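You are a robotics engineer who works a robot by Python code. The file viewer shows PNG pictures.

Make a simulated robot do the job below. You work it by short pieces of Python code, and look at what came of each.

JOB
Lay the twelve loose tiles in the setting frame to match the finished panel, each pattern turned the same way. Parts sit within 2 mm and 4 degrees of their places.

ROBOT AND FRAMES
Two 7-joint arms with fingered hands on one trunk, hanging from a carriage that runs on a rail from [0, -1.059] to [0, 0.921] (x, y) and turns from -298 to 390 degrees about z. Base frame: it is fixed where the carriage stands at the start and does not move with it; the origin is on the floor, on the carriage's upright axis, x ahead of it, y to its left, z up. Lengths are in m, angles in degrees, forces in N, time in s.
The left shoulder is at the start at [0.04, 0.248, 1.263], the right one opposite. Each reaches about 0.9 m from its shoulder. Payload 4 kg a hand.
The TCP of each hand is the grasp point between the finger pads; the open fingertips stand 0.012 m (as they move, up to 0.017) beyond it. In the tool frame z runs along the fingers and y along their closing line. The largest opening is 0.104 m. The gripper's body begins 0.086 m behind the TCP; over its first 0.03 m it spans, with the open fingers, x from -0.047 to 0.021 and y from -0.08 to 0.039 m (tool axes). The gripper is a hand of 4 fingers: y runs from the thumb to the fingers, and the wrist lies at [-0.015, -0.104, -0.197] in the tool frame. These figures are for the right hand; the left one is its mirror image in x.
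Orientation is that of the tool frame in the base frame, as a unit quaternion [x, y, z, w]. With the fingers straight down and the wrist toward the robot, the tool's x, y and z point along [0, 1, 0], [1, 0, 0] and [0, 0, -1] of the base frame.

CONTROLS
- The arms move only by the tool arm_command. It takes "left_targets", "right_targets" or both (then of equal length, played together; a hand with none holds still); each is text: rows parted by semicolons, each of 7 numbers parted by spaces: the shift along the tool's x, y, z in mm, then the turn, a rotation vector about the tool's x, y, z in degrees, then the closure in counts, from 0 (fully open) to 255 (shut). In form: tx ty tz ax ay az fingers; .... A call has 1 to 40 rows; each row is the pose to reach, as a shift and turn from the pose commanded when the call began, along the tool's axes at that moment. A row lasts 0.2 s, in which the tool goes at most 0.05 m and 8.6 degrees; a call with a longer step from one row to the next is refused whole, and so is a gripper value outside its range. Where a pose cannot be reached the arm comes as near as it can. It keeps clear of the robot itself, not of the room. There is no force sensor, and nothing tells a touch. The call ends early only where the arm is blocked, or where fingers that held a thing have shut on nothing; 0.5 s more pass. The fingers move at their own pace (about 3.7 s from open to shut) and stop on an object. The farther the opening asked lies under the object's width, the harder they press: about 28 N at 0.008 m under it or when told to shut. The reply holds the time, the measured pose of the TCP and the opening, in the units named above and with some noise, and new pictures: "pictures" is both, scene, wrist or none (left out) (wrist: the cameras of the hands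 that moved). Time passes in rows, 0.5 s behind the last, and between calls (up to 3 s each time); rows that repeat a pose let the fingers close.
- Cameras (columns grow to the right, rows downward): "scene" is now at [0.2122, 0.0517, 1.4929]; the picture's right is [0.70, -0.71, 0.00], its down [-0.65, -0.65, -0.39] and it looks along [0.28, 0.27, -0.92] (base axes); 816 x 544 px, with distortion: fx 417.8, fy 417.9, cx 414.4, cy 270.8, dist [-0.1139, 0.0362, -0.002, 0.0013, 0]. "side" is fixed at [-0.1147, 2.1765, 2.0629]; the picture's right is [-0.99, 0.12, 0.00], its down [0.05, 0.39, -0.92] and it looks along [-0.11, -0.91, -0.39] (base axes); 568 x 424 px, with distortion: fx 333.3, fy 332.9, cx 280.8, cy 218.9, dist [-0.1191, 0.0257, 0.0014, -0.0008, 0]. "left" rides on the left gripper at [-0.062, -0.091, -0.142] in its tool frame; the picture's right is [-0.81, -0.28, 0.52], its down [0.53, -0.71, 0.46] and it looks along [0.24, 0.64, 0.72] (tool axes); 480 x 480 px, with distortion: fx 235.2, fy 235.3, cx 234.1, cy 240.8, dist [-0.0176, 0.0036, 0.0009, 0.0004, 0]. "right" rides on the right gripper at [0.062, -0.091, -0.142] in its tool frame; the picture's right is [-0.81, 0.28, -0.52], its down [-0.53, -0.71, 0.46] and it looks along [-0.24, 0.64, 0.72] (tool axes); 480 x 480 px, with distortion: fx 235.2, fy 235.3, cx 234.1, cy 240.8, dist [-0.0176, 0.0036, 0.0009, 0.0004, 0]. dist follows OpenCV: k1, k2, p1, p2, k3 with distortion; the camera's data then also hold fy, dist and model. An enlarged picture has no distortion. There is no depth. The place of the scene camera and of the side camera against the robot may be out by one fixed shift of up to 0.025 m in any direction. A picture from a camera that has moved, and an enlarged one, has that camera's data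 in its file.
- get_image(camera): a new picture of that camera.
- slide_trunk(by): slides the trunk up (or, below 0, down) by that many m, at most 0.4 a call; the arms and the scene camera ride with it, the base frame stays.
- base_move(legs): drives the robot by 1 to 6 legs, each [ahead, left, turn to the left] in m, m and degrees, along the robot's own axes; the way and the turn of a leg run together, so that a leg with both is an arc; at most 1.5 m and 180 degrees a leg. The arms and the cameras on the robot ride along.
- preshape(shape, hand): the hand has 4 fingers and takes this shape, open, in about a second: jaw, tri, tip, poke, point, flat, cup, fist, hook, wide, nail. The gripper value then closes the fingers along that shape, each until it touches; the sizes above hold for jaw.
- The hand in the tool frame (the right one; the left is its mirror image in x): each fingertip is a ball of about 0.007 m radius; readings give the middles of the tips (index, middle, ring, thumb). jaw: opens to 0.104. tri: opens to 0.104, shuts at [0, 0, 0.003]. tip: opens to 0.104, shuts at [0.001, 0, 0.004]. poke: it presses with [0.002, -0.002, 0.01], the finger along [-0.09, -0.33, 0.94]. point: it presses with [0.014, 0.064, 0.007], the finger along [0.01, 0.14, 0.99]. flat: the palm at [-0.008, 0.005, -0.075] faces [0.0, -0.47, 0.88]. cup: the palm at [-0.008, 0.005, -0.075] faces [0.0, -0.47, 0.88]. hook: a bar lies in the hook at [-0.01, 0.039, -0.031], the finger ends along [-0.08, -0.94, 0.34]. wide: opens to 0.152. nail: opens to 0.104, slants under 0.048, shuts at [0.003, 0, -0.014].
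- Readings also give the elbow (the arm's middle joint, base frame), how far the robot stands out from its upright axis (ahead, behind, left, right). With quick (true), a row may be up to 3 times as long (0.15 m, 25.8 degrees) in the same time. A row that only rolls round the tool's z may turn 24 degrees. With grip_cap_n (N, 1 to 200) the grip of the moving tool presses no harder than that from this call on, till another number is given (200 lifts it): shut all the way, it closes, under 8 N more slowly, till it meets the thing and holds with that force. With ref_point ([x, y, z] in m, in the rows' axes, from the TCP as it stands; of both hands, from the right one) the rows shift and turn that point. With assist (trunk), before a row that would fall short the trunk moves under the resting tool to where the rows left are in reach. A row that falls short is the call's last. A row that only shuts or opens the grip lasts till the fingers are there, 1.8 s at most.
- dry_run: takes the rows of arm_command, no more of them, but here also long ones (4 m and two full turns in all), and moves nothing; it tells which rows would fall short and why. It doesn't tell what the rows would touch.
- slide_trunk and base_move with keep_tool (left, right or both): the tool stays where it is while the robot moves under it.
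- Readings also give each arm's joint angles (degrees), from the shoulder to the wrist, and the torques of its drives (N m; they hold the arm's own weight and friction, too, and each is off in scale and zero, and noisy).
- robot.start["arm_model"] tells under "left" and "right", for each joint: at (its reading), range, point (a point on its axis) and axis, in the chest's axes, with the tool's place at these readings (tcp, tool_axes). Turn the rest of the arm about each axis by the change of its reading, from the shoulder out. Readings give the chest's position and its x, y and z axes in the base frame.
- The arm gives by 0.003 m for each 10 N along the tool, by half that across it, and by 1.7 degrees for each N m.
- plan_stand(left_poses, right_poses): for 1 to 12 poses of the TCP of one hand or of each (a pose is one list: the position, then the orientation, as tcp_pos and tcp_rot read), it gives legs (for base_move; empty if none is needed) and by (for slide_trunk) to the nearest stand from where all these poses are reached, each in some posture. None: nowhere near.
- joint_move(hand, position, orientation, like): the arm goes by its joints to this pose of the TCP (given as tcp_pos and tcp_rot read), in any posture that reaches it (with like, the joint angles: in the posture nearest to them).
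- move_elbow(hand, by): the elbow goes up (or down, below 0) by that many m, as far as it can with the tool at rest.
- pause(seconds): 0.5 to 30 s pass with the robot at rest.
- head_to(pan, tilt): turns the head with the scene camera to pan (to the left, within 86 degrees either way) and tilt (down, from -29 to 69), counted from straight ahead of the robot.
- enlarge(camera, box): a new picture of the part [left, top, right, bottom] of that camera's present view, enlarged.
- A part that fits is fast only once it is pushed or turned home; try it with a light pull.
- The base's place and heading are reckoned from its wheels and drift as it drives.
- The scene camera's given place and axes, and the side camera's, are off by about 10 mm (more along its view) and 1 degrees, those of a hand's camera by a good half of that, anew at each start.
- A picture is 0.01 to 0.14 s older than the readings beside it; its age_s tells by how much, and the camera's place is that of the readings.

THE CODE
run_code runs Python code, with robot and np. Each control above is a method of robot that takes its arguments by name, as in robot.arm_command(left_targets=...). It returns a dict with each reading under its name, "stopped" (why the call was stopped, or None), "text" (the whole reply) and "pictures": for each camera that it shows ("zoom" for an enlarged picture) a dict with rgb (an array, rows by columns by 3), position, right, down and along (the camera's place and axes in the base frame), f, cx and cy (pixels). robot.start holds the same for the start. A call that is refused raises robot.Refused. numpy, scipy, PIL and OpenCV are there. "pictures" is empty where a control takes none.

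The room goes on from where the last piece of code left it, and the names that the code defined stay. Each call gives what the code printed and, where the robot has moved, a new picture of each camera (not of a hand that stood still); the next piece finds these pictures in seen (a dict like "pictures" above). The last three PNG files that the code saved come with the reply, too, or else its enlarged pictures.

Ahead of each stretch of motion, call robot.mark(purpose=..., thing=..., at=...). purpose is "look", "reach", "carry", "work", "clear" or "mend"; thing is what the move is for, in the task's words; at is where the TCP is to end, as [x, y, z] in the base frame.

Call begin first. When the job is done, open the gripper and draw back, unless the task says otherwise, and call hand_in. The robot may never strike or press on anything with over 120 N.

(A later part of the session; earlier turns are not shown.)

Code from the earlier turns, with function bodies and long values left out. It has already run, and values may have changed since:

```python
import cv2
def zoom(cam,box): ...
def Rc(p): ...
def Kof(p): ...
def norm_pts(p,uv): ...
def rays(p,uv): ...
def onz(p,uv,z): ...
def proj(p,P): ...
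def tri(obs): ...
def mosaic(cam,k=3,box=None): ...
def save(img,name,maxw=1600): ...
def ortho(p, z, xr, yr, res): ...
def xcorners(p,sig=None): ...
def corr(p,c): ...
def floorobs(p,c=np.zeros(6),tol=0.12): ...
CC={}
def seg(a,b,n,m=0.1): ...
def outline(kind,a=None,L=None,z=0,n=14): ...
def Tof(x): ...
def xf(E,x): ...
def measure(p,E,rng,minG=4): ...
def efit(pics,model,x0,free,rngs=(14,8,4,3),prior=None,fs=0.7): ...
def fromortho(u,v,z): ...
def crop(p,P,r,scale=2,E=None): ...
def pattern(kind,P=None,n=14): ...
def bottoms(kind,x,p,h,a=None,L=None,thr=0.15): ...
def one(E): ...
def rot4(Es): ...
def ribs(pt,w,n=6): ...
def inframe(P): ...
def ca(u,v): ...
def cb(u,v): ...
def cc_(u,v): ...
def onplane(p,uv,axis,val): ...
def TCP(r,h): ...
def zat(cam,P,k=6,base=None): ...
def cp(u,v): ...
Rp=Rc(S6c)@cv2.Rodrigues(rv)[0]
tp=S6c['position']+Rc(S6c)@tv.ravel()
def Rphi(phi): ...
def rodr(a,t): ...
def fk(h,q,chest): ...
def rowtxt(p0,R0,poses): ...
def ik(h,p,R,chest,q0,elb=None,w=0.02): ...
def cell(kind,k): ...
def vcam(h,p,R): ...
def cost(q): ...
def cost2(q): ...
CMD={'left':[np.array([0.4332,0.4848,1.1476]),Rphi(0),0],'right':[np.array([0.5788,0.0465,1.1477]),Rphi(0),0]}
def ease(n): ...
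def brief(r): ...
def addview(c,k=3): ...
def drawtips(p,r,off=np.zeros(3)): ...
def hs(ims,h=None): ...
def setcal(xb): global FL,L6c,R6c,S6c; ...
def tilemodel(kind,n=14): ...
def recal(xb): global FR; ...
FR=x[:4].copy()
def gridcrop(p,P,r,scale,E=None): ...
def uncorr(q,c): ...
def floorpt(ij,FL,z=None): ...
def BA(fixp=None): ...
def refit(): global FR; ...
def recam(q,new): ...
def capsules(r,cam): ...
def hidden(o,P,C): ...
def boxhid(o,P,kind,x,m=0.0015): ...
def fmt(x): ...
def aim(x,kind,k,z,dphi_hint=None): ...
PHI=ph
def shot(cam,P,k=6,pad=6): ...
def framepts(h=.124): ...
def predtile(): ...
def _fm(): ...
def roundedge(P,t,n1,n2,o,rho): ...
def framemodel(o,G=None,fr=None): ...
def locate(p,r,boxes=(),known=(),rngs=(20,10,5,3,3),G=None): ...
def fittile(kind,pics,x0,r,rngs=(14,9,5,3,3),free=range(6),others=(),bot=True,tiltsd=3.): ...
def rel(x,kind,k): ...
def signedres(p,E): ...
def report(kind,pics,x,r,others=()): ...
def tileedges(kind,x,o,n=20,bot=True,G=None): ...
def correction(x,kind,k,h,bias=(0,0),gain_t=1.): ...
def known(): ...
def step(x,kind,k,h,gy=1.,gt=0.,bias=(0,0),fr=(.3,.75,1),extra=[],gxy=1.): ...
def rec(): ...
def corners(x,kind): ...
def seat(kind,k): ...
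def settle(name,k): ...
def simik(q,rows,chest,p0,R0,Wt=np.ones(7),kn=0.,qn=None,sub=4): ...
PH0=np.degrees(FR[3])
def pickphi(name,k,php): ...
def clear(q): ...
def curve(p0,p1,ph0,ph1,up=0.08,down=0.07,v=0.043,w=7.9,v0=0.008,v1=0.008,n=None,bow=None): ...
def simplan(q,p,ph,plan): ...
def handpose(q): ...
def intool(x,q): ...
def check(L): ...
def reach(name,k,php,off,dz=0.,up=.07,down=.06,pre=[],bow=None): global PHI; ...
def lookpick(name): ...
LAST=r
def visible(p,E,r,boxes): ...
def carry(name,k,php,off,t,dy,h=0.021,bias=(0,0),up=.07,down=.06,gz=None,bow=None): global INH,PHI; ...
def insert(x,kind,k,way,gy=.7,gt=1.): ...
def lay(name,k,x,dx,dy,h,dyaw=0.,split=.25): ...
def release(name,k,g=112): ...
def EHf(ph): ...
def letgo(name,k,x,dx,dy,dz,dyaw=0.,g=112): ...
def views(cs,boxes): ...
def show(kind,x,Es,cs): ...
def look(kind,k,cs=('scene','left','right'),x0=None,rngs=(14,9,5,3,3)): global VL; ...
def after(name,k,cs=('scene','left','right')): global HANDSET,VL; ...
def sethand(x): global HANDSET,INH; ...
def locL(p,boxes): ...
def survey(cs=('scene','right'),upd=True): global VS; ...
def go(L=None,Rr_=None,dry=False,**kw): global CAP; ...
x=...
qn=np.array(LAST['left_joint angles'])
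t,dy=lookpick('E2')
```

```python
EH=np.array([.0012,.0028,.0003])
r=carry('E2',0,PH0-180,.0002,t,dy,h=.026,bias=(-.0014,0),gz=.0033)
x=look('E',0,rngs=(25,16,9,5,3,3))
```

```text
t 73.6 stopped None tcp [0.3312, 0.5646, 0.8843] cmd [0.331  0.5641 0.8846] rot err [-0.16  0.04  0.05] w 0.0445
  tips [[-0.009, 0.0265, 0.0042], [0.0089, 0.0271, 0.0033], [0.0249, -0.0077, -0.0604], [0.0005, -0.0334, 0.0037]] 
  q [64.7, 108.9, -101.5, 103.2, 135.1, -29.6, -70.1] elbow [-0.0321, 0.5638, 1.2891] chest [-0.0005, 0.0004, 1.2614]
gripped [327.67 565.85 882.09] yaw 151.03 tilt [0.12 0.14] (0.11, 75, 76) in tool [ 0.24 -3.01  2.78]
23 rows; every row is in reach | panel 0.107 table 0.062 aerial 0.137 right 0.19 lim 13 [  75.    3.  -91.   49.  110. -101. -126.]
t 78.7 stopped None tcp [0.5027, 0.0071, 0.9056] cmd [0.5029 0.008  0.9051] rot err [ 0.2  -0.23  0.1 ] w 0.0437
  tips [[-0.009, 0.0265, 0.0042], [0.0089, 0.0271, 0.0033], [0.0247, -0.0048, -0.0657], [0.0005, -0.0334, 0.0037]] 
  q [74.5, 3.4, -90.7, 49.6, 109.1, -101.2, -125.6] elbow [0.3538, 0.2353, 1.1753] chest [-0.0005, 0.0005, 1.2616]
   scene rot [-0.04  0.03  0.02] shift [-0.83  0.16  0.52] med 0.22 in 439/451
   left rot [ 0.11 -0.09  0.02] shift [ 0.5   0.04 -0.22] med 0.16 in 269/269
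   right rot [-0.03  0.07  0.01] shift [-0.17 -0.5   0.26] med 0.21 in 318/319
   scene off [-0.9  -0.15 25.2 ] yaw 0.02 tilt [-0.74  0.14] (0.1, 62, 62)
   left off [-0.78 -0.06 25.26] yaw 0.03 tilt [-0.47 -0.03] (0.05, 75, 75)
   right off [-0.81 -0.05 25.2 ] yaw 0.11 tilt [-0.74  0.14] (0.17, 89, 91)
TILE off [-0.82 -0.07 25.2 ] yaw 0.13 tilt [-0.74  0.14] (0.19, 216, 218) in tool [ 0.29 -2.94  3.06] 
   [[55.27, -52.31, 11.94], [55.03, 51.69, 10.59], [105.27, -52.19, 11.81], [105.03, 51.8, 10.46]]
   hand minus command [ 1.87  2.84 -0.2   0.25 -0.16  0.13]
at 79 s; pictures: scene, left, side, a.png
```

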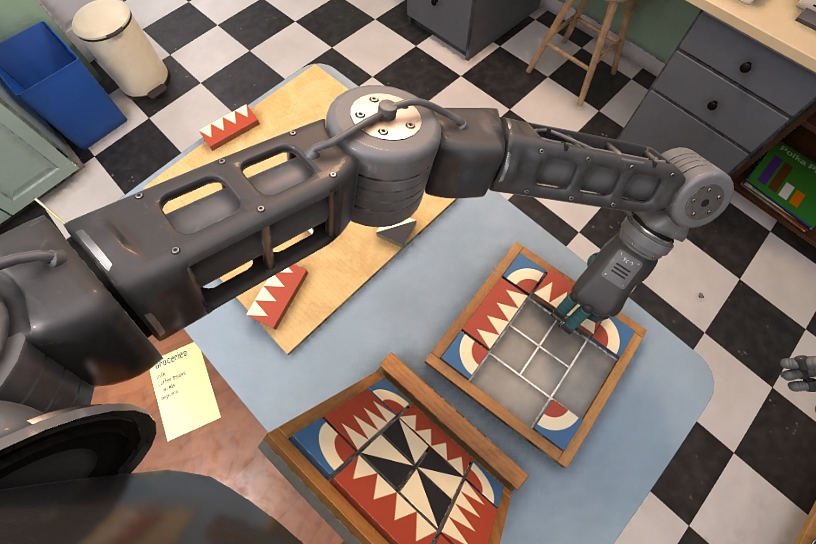

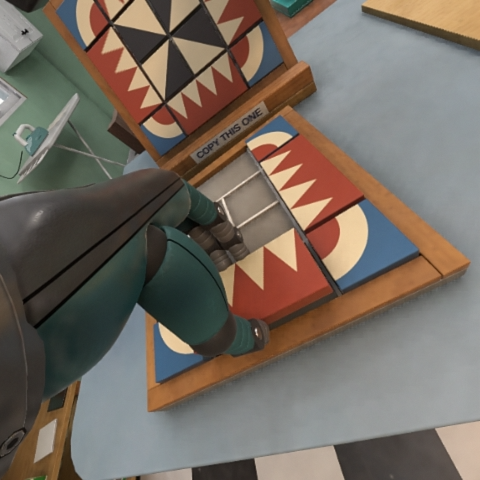

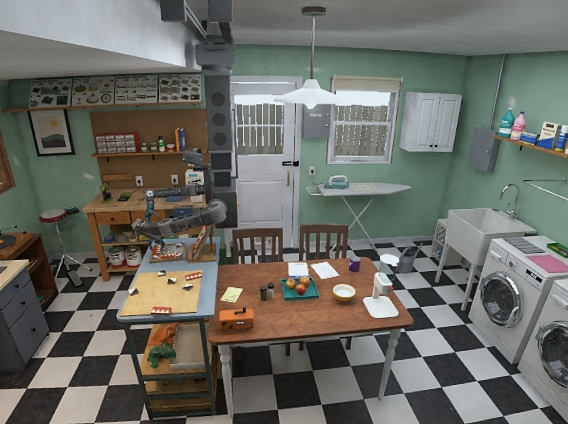

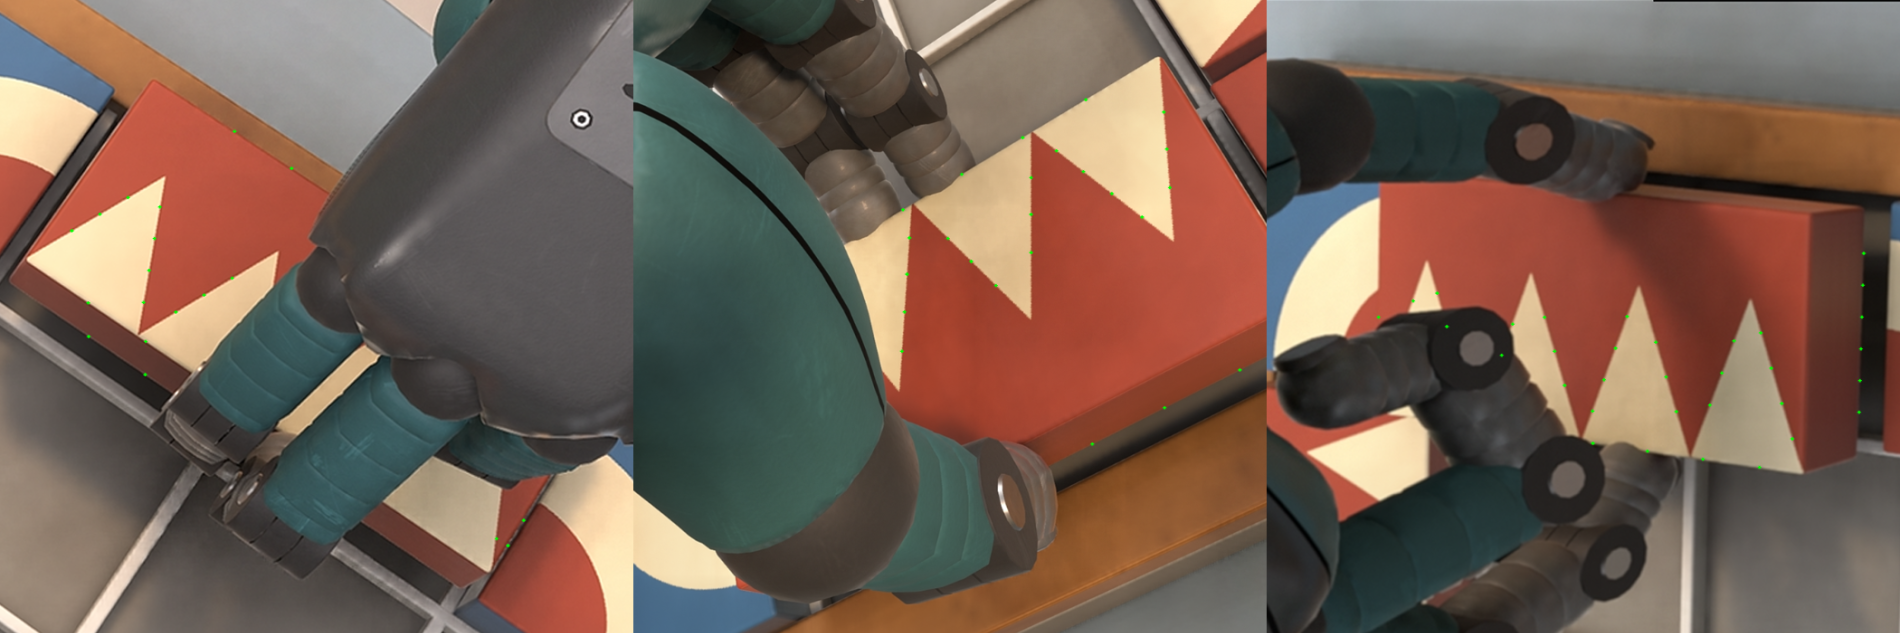

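```python
pn=mosaic('left',4,[30,0,320,190]); PN=corr(pn,CC['left']); PN['position']=PN['position']+EHf(PHI)
r=insert(x,'E',0,[(-.9,0,21.5),(-.8,0,17.2),(0,0,15.3)],gy=0)
x=look('E',0)
g=np.linspace(.13,-.13,520); X,Y=np.meshgrid(g,g,indexing='ij'); uv=proj(PN,np.c_[X.ravel(),Y.ravel(),0*X.ravel()]@Rp.T+tp+[.005,.004,-.002]).reshape(520,520,2).astype(np.float32)
save(cv2.remap(PN['rgb'],uv[...,0],uv[...,1],cv2.INTER_CUBIC),'b.png')
```

```text
t 79.7 stopped None tcp [0.5033, 0.0088, 0.8955] cmd [0.5037 0.0081 0.8952] rot err [ 0.17 -0.04  0.1 ] w 0.0437
  tips [[-0.009, 0.0265, 0.0042], [0.0089, 0.0271, 0.0033], [0.0247, -0.0048, -0.0657], [0.0005, -0.0334, 0.0037]] 
  q [73.8, 2.5, -91.1, 47.8, 108.2, -101.1, -126.3] elbow [0.3502, 0.2331, 1.172] chest [-0.0006, 0.0005, 1.2616]
   scene rot [-0.06  0.03  0.03] shift [-0.68  0.23  0.56] med 0.22 in 435/446
   left rot [ 0.06 -0.04  0.09] shift [ 0.05 -0.02 -0.1 ] med 0.20 in 263/267
   right rot [-0.03  0.07  0.01] shift [-0.13 -0.57  0.25] med 0.21 in 315/317
   scene off [-0.85  0.69 15.39] yaw -0.05 tilt [0.03 0.03] (0.15, 54, 54)
   left off [-0.86  0.69 15.34] yaw 0.01 tilt [ 0.04 -0.13] (0.07, 66, 66)
   right off [-0.71  0.71 15.39] yaw -0.12 tilt [0.03 0.03] (0.11, 65, 69)
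TILE off [-0.79  0.7  15.39] yaw 0.01 tilt [0.03 0.03] (0.14, 174, 179) in tool [ 0.3  -2.92  3.05] 
   [[55.21, -51.29, 1.38], [55.19, 52.71, 1.43], [105.21, -51.28, 1.35], [105.19, 52.72, 1.4]]
   hand minus command [ 1.02  3.47 -0.08  0.2  -0.08  0.08]
at 80 s; pictures: scene, left, side, a.png, b.png
```

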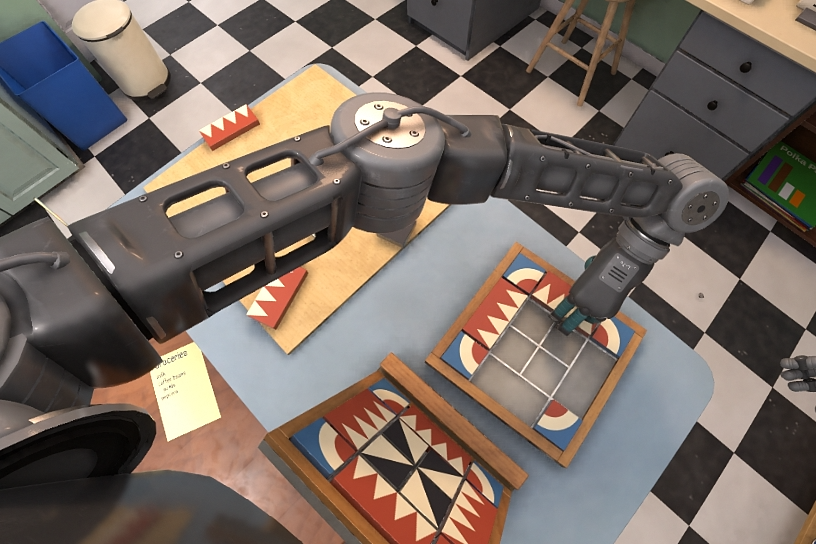

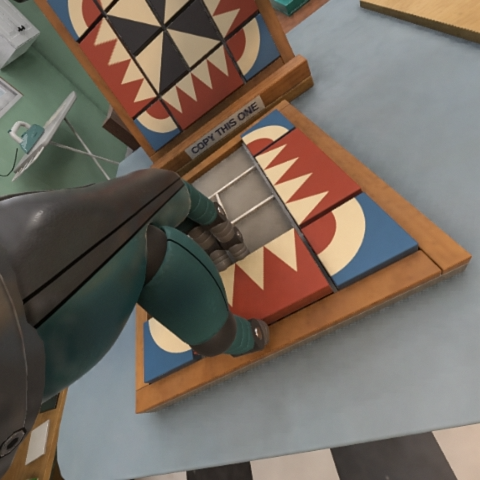

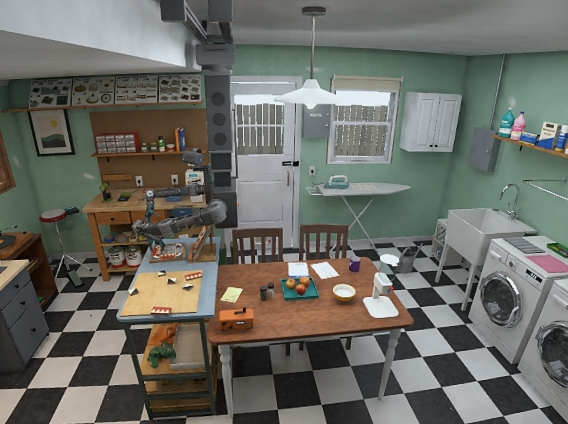

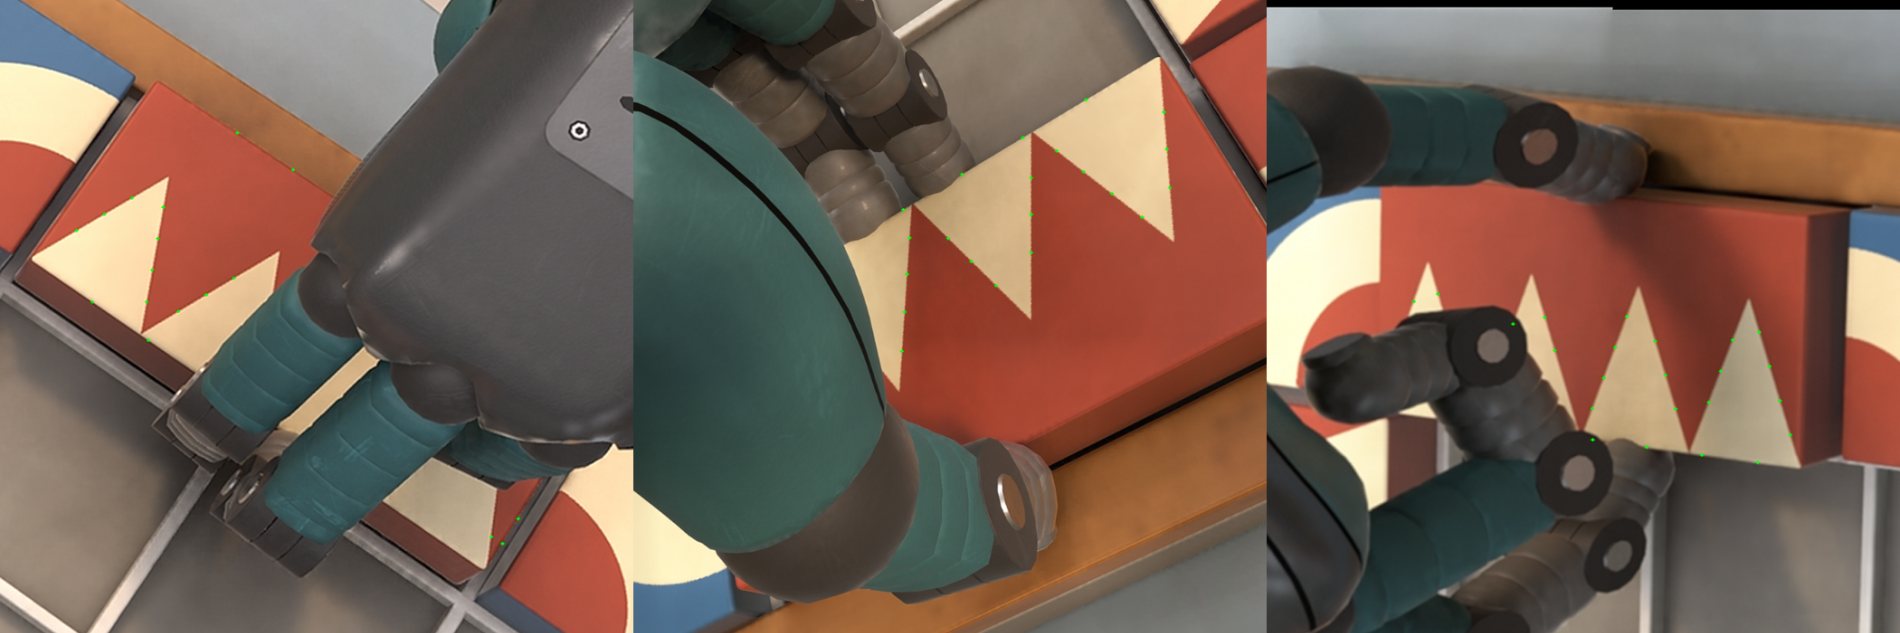

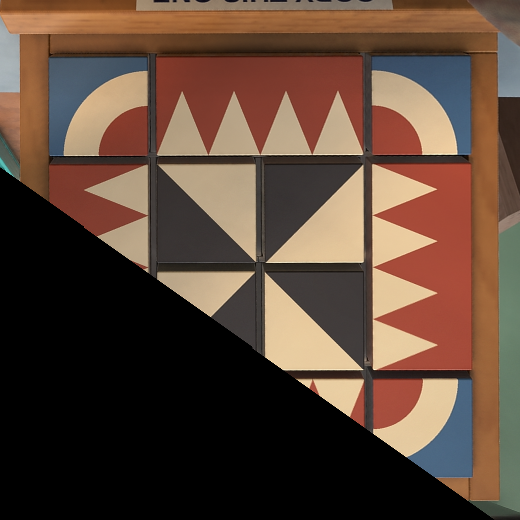

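```python
def inside(x,kind,k,tol=.75):
    return np.abs(np.array(corners(x,kind))-np.array(corners(seat(kind,k),kind)))[:,:2].max()<tol
sethand(x); lay('E2',0,x,.9,-.7,13.8,split=.15)
x=look('E',0)
if inside(x,'E',0): x=release('E2',0)
```

```text
t 80.5 stopped None tcp [0.5043, 0.0081, 0.8937] cmd [0.5047 0.0075 0.8936] rot err [ 0.17 -0.04  0.1 ] w 0.0436
  tips [[-0.009, 0.0265, 0.0042], [0.0089, 0.0271, 0.0033], [0.0247, -0.0048, -0.0657], [0.0005, -0.0334, 0.0037]] 
  q [73.7, 1.9, -91.1, 46.8, 108.1, -101.2, -126.8] elbow [0.3526, 0.2275, 1.1709] chest [-0.0006, 0.0005, 1.2616]
   scene rot [-0.05  0.02  0.02] shift [-0.75  0.15  0.5 ] med 0.23 in 436/447
   left rot [ 0.02  0.03 -0.05] shift [-0.07 -0.14 -0.06] med 0.16 in 265/267
   right rot [-0.03  0.07  0.01] shift [-0.19 -0.57  0.15] med 0.20 in 313/315
   scene off [ 0.56 -0.58 14.31] yaw -0.02 tilt [-0.25  0.04] (0.1, 54, 54)
   left off [ 0.56 -0.57 14.3 ] yaw 0.03 tilt [-0.19 -0.13] (0.07, 66, 66)
   right off [ 0.68 -0.58 14.31] yaw -0.11 tilt [-0.25  0.04] (0.09, 67, 70)
TILE off [ 0.59 -0.57 14.31] yaw 0.04 tilt [-0.25  0.04] (0.09, 176, 179) in tool [ 0.26 -2.81  3.11] 
   [[56.62, -52.65, 0.56], [56.55, 51.35, 0.1], [106.62, -52.61, 0.52], [106.55, 51.39, 0.06]]
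   hand minus command [ 1.67  2.93  0.48  0.17 -0.1   0.09]
t 81.8 stopped None tcp [0.5044, 0.0082, 0.8939] cmd [0.5047 0.0075 0.8936] rot err [ 0.17 -0.04  0.1 ] w 0.059
  tips [[-0.0091, 0.0371, 0.0042], [0.0086, 0.0357, 0.0037], [0.0245, -0.007, -0.0561], [0.0003, -0.0376, 0.0032]] 
  q [73.7, 1.9, -91.1, 46.8, 108.1, -101.2, -126.8] elbow [0.3526, 0.2275, 1.1709] chest [-0.0005, 0.0005, 1.2616]
E2 RESTS off [ 0.5  -0.63 10.11] yaw 0.02 tilt [ 0.04 -0.06] (0.1, 188, 191)
at 82 s; pictures: scene, left, side, a.png
```

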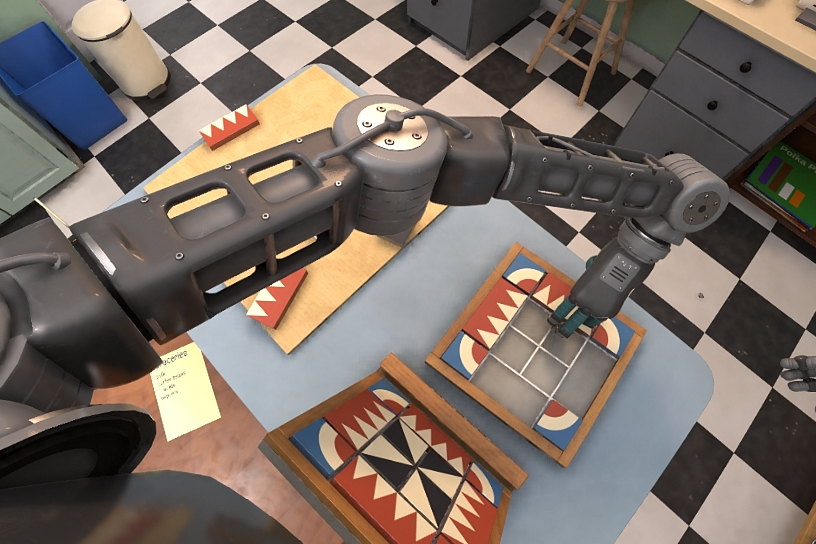

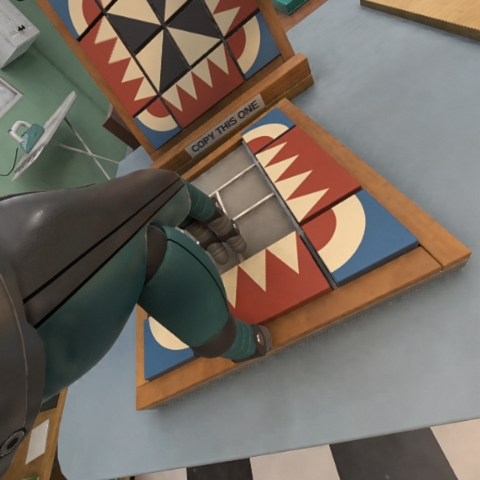

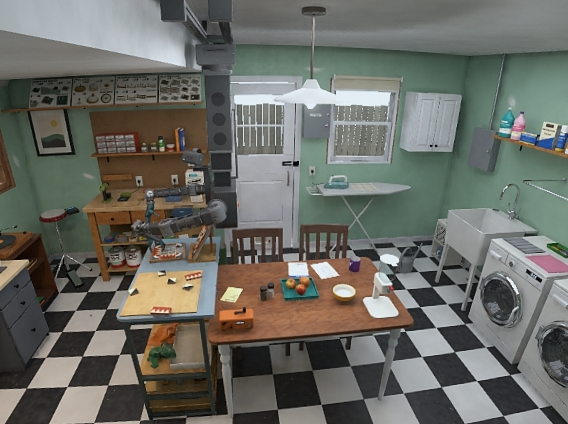

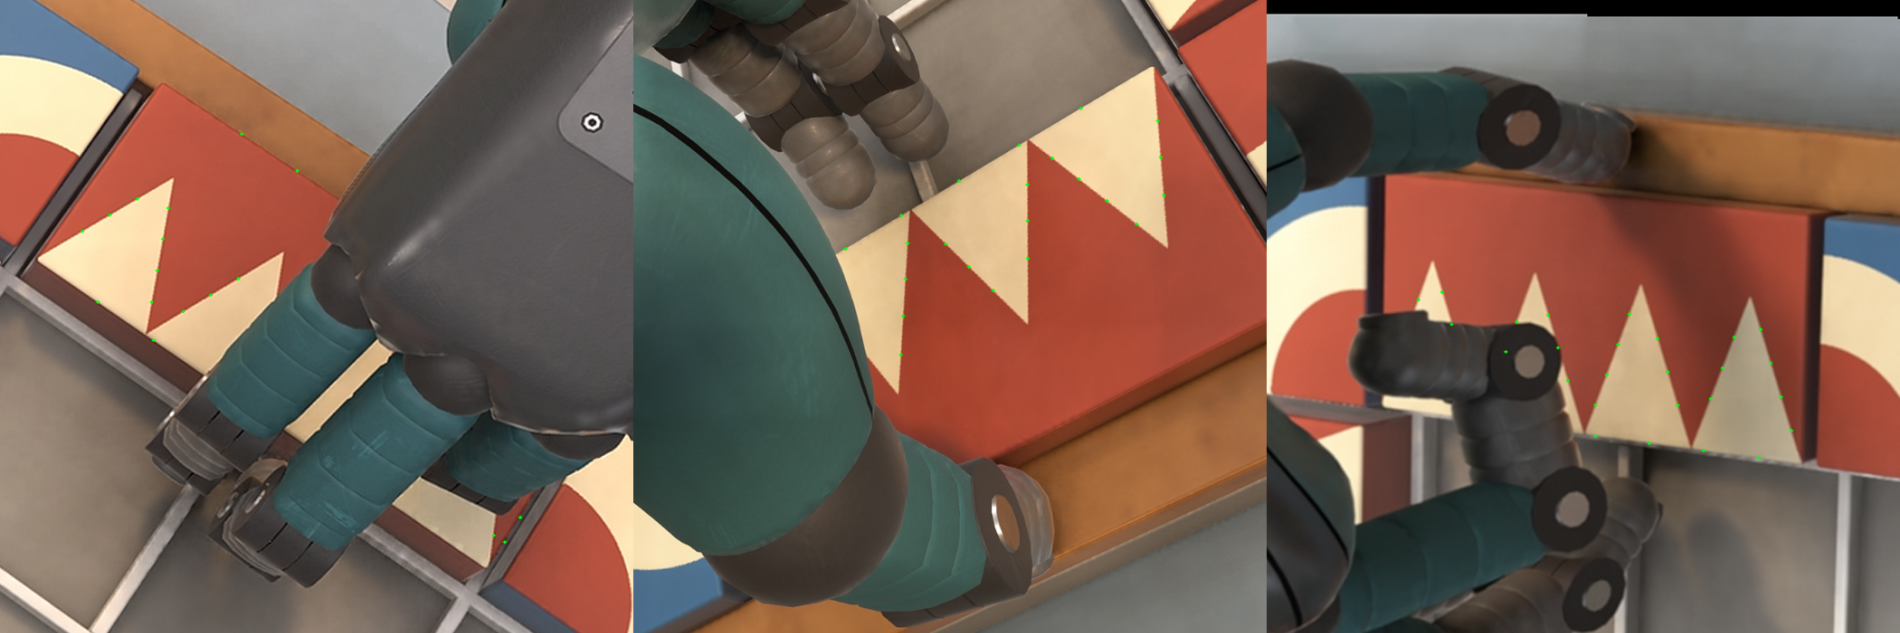

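```python
GY=-0.0018
EH=EHf(pickphi('E1',3,PH0-90))+[-.0012,-.0005,-.001]
r=reach('E1',3,PH0-90,0,dz=.002)
t,dy=lookpick('E1'); survey()
```

```text
21 rows; every row is in reach | panel 0.106 table 0.056 aerial 0.179 right 0.19 lim 14 [  61.   75.  -88.   41.  130.  -96. -140.]
t 86.5 stopped None tcp [0.3483, 0.6775, 0.888] cmd [0.3505 0.6776 0.8875] rot err [-0.34  0.03  0.03] w 0.0656
  tips [[-0.0092, 0.0402, 0.0038], [0.0088, 0.0397, 0.0041], [0.0245, -0.007, -0.0561], [0.0001, -0.0418, 0.0027]] 
  q [58.8, 75.5, -84.4, 41.2, 129.2, -96.1, -139.5] elbow [0.1331, 0.5532, 1.2094] chest [-0.0007, -0.0003, 1.2635]
left [349.21 677.87 880.33] yaw -98.62 tilt [0. 0.] (0.1, 79, 79) 
scene [349.24 681.03 880.95] yaw -98.50 tilt [0. 0.] (0.13, 93, 94) 
in tool [ 0.96 -1.21  7.38] yaw -0.14 implied hand-cmd [-2.78  1.25  0.88]
   scene rot [-0.09  0.01  0.04] shift [-0.29  0.23  0.68] med 0.15 in 171/171
   right rot [-0.05  0.09  0.  ] shift [ 0.08 -0.51  0.49] med 0.11 in 129/129
C1 off [ 0.16  0.26 10.18] yaw -0.21 tilt [-0.04  0.28] (0.22, 238, 245)
C2 off [-0.09 -0.1  10.28] yaw 0.47 tilt [-0.19  0.09] (0.21, 225, 225)
C3 off [ 0.53 -0.19 10.23] yaw 0.04 tilt [-0.11 -0.01] (0.2, 240, 245)
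C4 off [ 0.24  0.25 10.28] yaw -0.32 tilt [-0.33  0.  ] (0.19, 237, 245)
E3 off [ 0.24  0.41 10.24] yaw 0.01 tilt [-0.11  0.11] (0.19, 285, 285)
E2 off [ 0.47 -0.63 10.2 ] yaw 0.04 tilt [ 0.12 -0.01] (0.15, 241, 265)
at 86 s; pictures: scene, left, side, a.png
```

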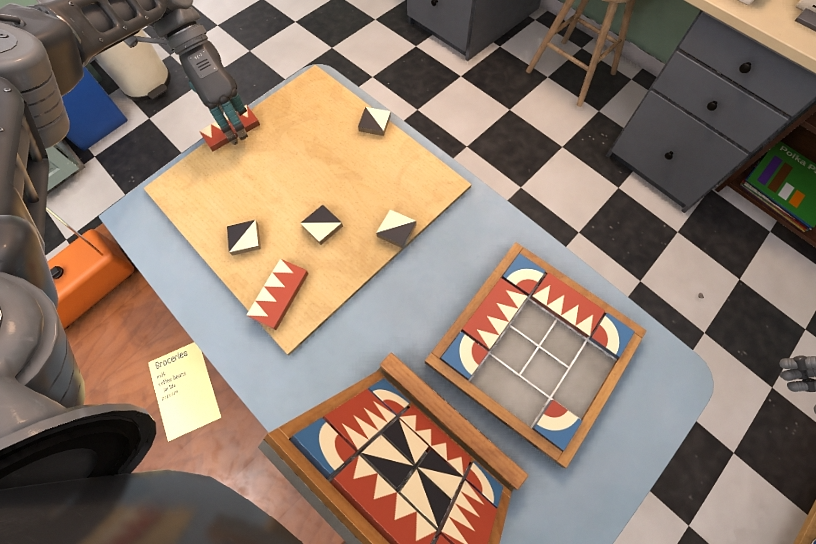

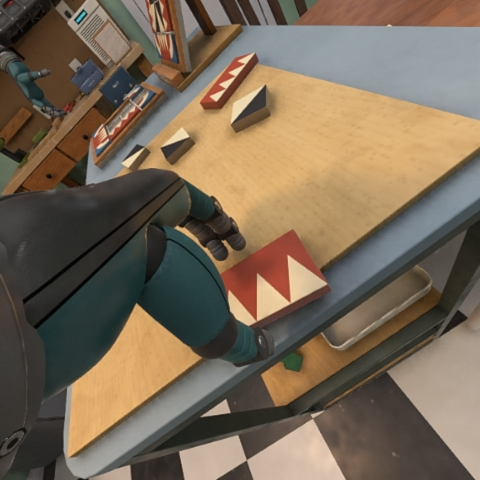

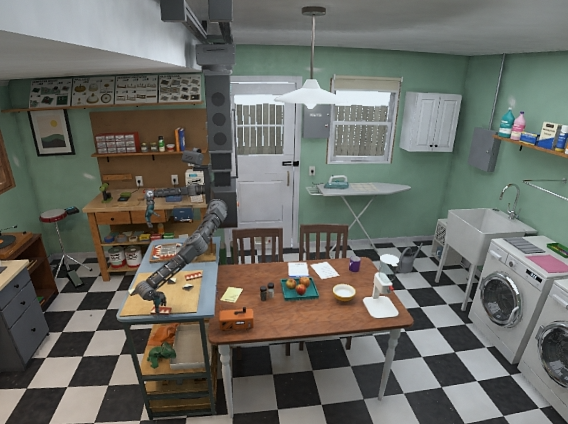

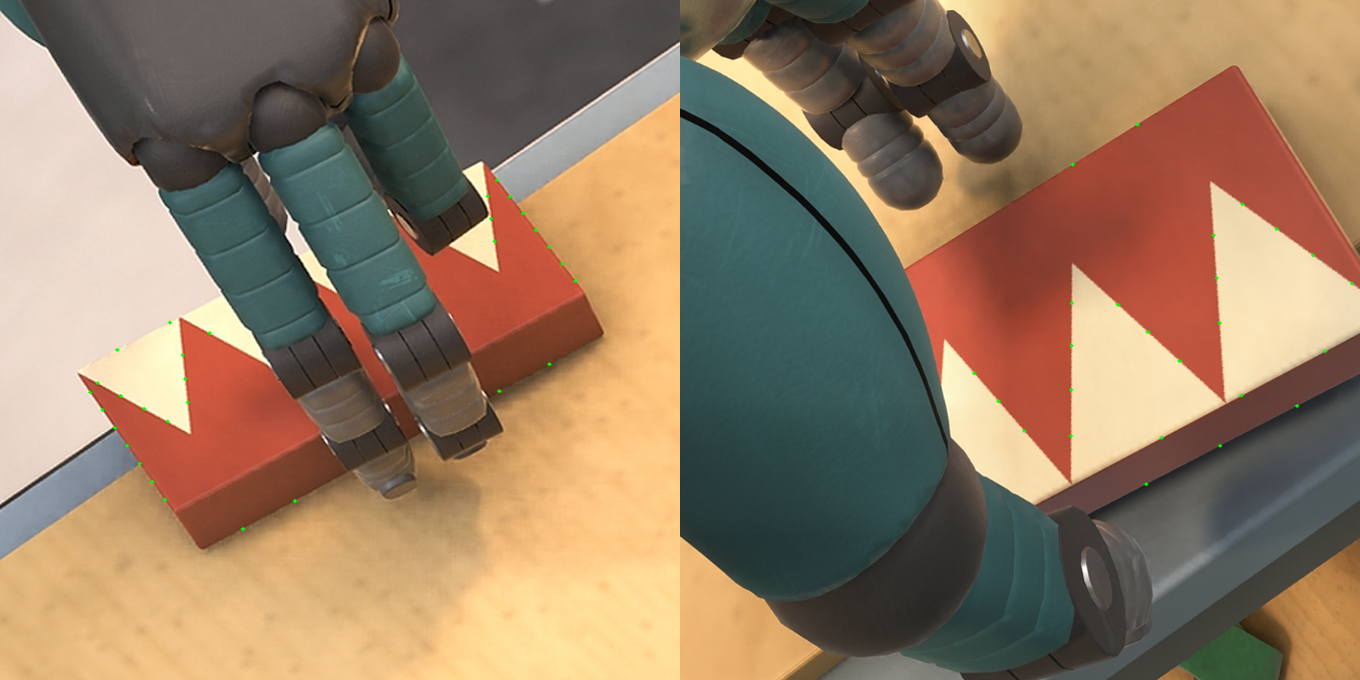

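```python
EH=np.array([-.0002,.0011,.0002])
r=carry('E1',3,PH0-90,.0003,t,dy,h=.026,bias=(0,.0014),gz=.0038)
x=look('E',3,rngs=(25,16,9,5,3,3))
```

```text
t 88.3 stopped None tcp [0.35, 0.6757, 0.8846] cmd [0.3511 0.6769 0.8839] rot err [-0.23  0.02  0.03] w 0.0443
  tips [[-0.0091, 0.0267, 0.0039], [0.0081, 0.0278, 0.0043], [0.0251, -0.0066, -0.0611], [-0.0001, -0.0331, 0.0031]] 
  q [58.4, 75.1, -84.4, 40.8, 129.3, -95.8, -139.8] elbow [0.1363, 0.5515, 1.2055] chest [-0.0007, -0.0005, 1.2635]
gripped [349.85 678.32 881.21] yaw -98.49 tilt [0.02 0.07] (0.08, 80, 80) in tool [ 0.85 -1.89  3.25]
23 rows; every row is in reach | panel 0.124 table 0.059 aerial 0.178 right 0.13 lim 19 [ 68.  25. -90.  99.  75. -47. -11.]
t 93.4 stopped None tcp [0.4355, -0.08, 0.906] cmd [ 0.4364 -0.0801  0.9057] rot err [-0.06  0.02 -0.32] w 0.0424
  tips [[-0.0091, 0.0267, 0.0039], [0.0087, 0.0281, 0.0042], [0.0261, -0.0032, -0.0664], [-0.0001, -0.0331, 0.0031]] 
  q [71.8, 24.8, -94.2, 99.4, 78.1, -44.2, -10.4] elbow [0.3312, 0.3562, 1.1649] chest [0.0002, 0.0007, 1.2624]
   scene rot [-0.    0.    0.02] shift [-1.06 -0.45  0.49] med 0.21 in 245/248
   left rot [ 0.01 -0.03 -0.04] shift [ 0.18  0.23 -0.  ] med 0.19 in 226/228
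   right rot [-0.04  0.07  0.02] shift [-0.23 -0.69  0.16] med 0.21 in 312/317
   scene off [-0.19  1.67 25.7 ] yaw -0.32 tilt [-0.06  0.68] (0.21, 81, 81)
   left off [-0.42  1.44 25.62] yaw -0.52 tilt [-0.17  0.58] (0.07, 81, 81)
   right off [-0.41  1.24 25.7 ] yaw -0.25 tilt [-0.06  0.68] (0.19, 64, 65)
TILE off [-0.42  1.48 25.7 ] yaw -0.56 tilt [-0.06  0.68] (0.35, 212, 216) in tool [ 0.82 -1.89  3.7 ] 
   [[-52.33, -54.02, 12.29], [51.65, -55.04, 11.05], [-52.82, -104.02, 12.35], [51.16, -105.04, 11.1]]
   hand minus command [-0.61  1.17  0.37 -0.07  0.04 -0.32]
at 93 s; pictures: scene, left, side, a.png
```

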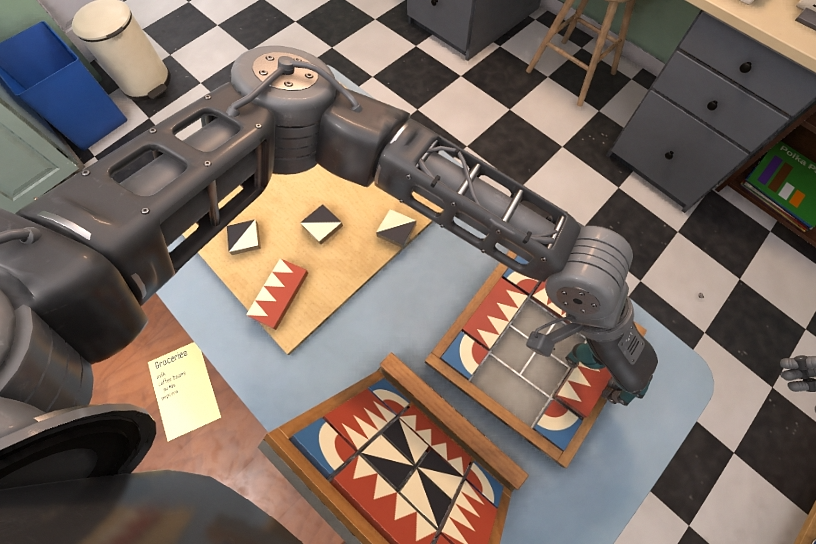

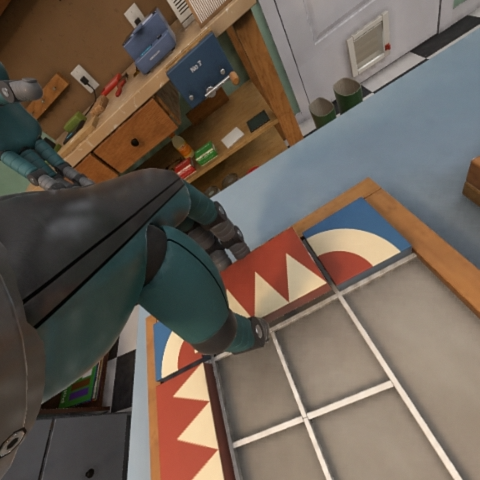

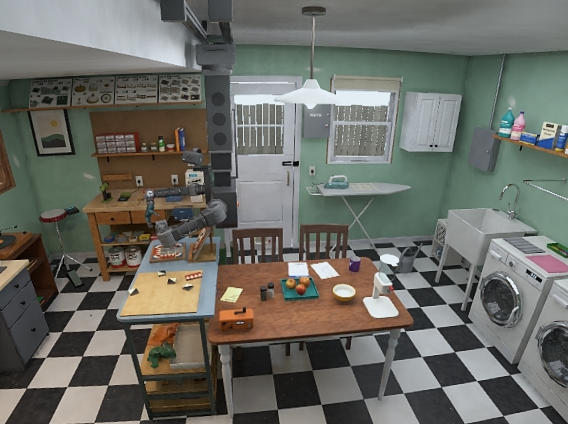

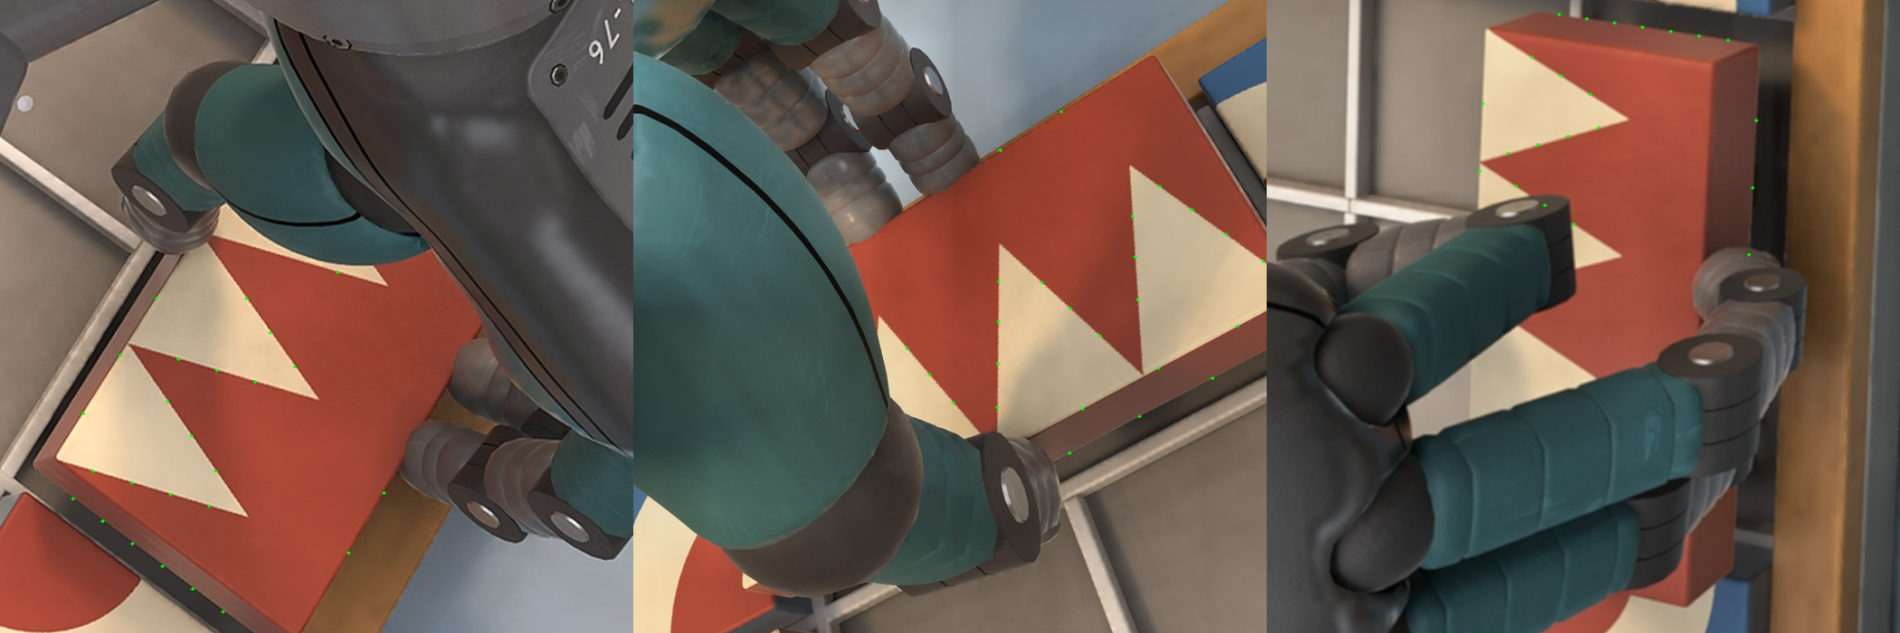

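```python
r=insert(x,'E',3,[(0,1.3,21.5),(0,.9,17.2),(0,0,15.3)],gy=.45)
x=look('E',3)
```

```text
t 94.2 stopped None tcp [0.4364, -0.0819, 0.8956] cmd [ 0.437  -0.0815  0.8953] rot err [-0.28  0.11 -0.23] w 0.0424
  tips [[-0.0091, 0.0267, 0.0039], [0.0087, 0.0281, 0.0042], [0.0261, -0.0032, -0.0664], [-0.0001, -0.0331, 0.0031]] 
  q [70.9, 24.5, -94.8, 98.9, 75.8, -43.2, -9.4] elbow [0.3295, 0.3557, 1.1592] chest [0.0001, 0.0006, 1.2624]
   scene rot [-0.03  0.01  0.02] shift [-0.85 -0.04  0.53] med 0.22 in 227/235
   left rot [ 0.13 -0.1   0.05] shift [-0.15  0.52 -0.2 ] med 0.20 in 219/222
   right rot [-0.05  0.07  0.01] shift [-0.03 -0.59  0.16] med 0.21 in 299/303
   scene off [ 0.06 -0.03 15.01] yaw -0.01 tilt [-0.15 -0.05] (0.07, 61, 62)
   left off [ 0.1  -0.16 14.9 ] yaw -0.04 tilt [-0.28 -0.05] (0.06, 72, 72)
   right off [ 0.   -0.18 15.01] yaw -0.04 tilt [-0.15 -0.05] (0.08, 37, 37)
TILE off [ 0.05 -0.11 15.01] yaw -0.08 tilt [-0.15 -0.05] (0.12, 158, 160) in tool [ 0.79 -1.89  3.67] 
   [[-51.9, -56.07, 0.9], [52.1, -56.22, 0.99], [-51.97, -106.07, 1.03], [52.03, -106.22, 1.11]]
   hand minus command [-0.52  1.07  0.04 -0.21  0.03 -0.11]
at 94 s; pictures: scene, left, side, a.png
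```

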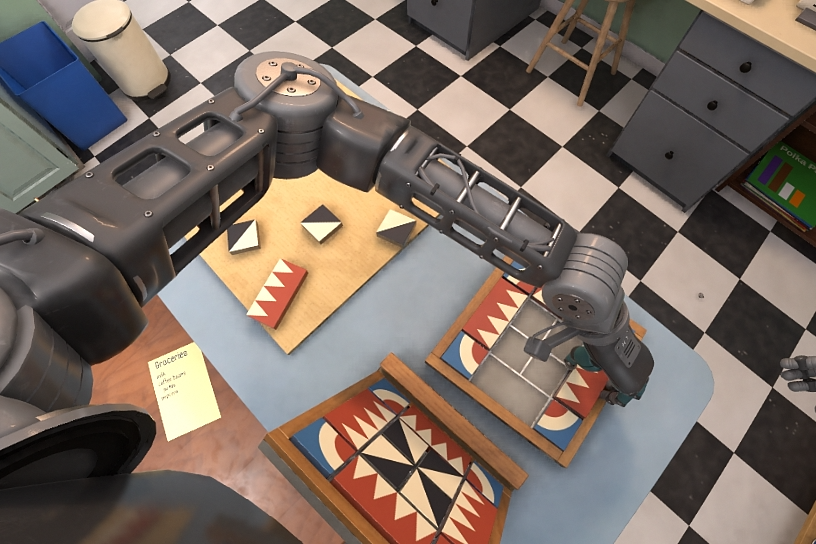

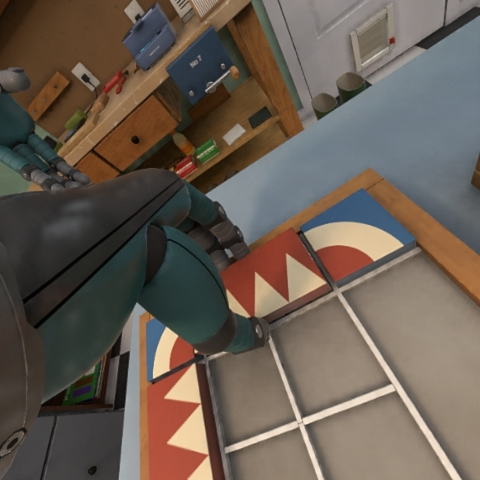

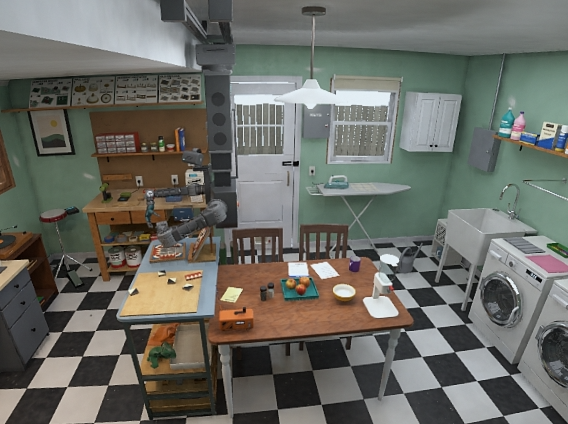

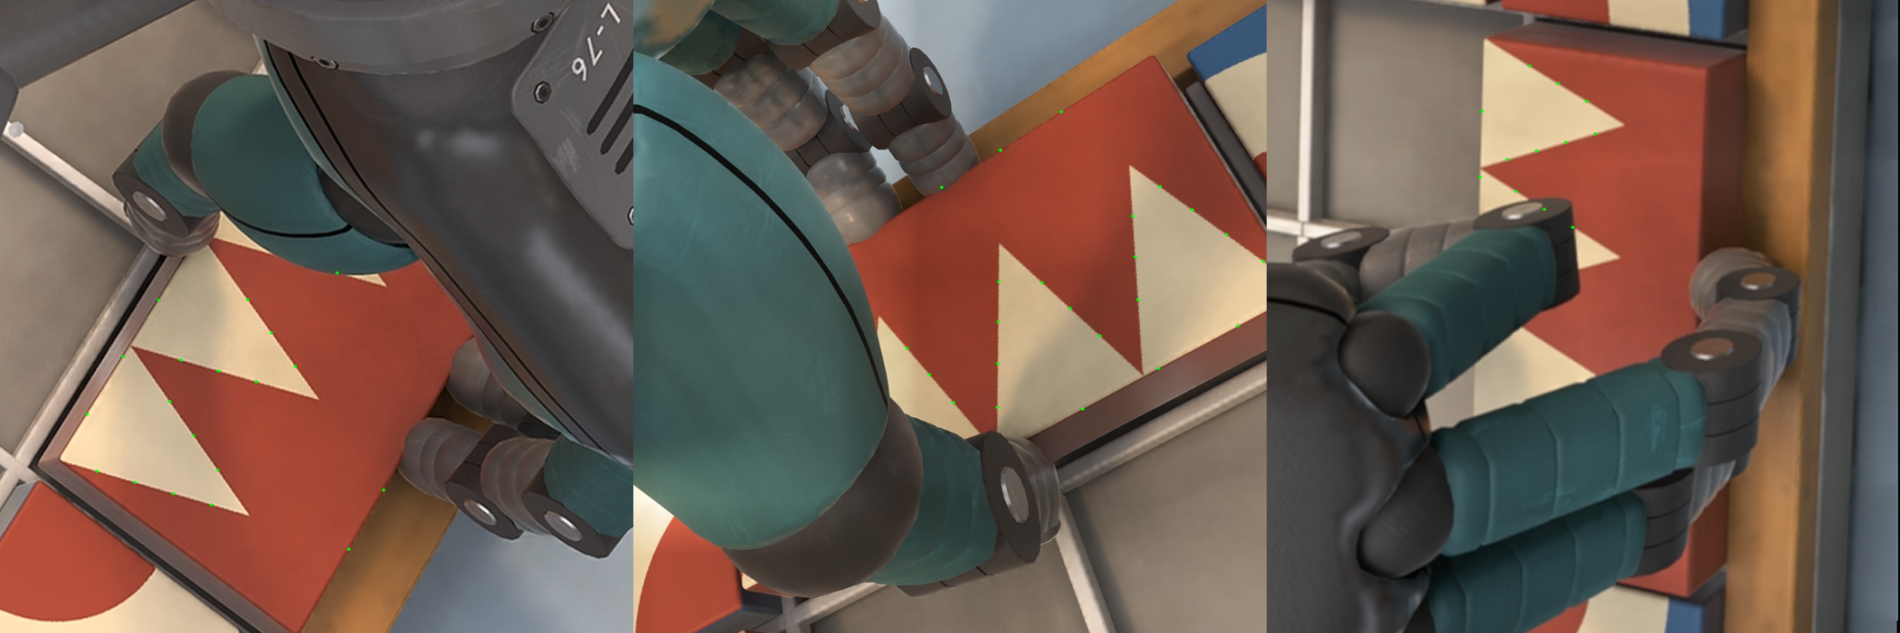

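```python
def flat(x): return abs(x[2]-FR[2]-.0101)<.0006 and np.degrees(np.abs(x[4:6])).max()<.9
x=letgo('E1',3,x,0,0,-1.5)
if flat(x):
    EH=EHf(pickphi('E4',2,PH0-180))+[-.0005,-.0005,-.001]
    r=reach('E4',2,PH0-180,0,dz=.002,down=.045,bow=.05)
    t,dy=lookpick('E4'); survey()
```

```text
t 95.7 stopped None tcp [0.4373, -0.0819, 0.8933] cmd [ 0.437  -0.0815  0.8938] rot err [-0.28  0.11 -0.11] w 0.0609
  tips [[-0.0088, 0.0367, 0.0036], [0.0079, 0.0401, 0.0034], [0.0251, -0.0067, -0.056], [-0.0001, -0.0375, 0.0034]] 
  q [70.7, 24.5, -94.9, 98.8, 75.7, -43.0, -9.5] elbow [0.3292, 0.3543, 1.1599] chest [0.0002, 0.0006, 1.2624]
E1 RESTS off [ 0.16  0.31 10.14] yaw -0.04 tilt [0.02 0.06] (0.13, 160, 169)
   hand minus command [-0.45  1.29 -0.36 -0.22  0.05 -0.09]
17 rows; every row is in reach | panel 0.086 table 0.055 aerial 0.178 right 0.13 lim 4 [  65.  116. -110.  137.  110.  -34.  -77.]
t 99.5 stopped None tcp [0.2098, 0.3454, 0.8868] cmd [0.2093 0.345  0.8875] rot err [-0.3  -0.29 -0.16] w 0.0656
  tips [[-0.0087, 0.0401, 0.0033], [0.0078, 0.04, 0.0043], [0.0244, -0.0072, -0.0548], [-0.0008, -0.0415, 0.0042]] 
  q [65.1, 115.9, -110.1, 136.9, 110.5, -33.5, -77.5] elbow [-0.0694, 0.5531, 1.3031] chest [0.0002, 0.0006, 1.2625]
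left [208.63 346.18 880.89] yaw -69.74 tilt [0. 0.] (0.12, 80, 82) 
scene [208.12 346.89 880.95] yaw -69.54 tilt [0. 0.] (0.08, 56, 56) 
in tool [-0.48 -1.77  5.39] yaw 0.02 implied hand-cmd [-0.17 -0.21 -1.11]
   scene rot [-0.09  0.02  0.05] shift [-0.08  0.42  0.58] med 0.15 in 149/149
   right rot [-0.05  0.09  0.  ] shift [ 0.05 -0.47  0.44] med 0.08 in 114/114
C1 off [ 0.21  0.3  10.14] yaw -0.15 tilt [-0.02  0.19] (0.22, 245, 245)
C2 off [-0.08 -0.09 10.27] yaw 0.47 tilt [-0.18  0.16] (0.19, 225, 225)
C3 off [ 0.54 -0.22 10.25] yaw 0.03 tilt [-0.13 -0.02] (0.17, 239, 245)
C4 off [ 0.22  0.28 10.25] yaw -0.35 tilt [-0.32  0.1 ] (0.23, 245, 245)
E3 off [ 0.26  0.41 10.25] yaw 0.02 tilt [-0.12  0.12] (0.16, 285, 285)
E2 off [ 0.49 -0.61 10.16] yaw 0.05 tilt [0.12 0.04] (0.15, 241, 265)
E1 off [ 0.18  0.31 10.04] yaw 0.05 tilt [0.35 0.04] (0.13, 265, 265)
at 100 s; pictures: scene, left, side, a.png
```

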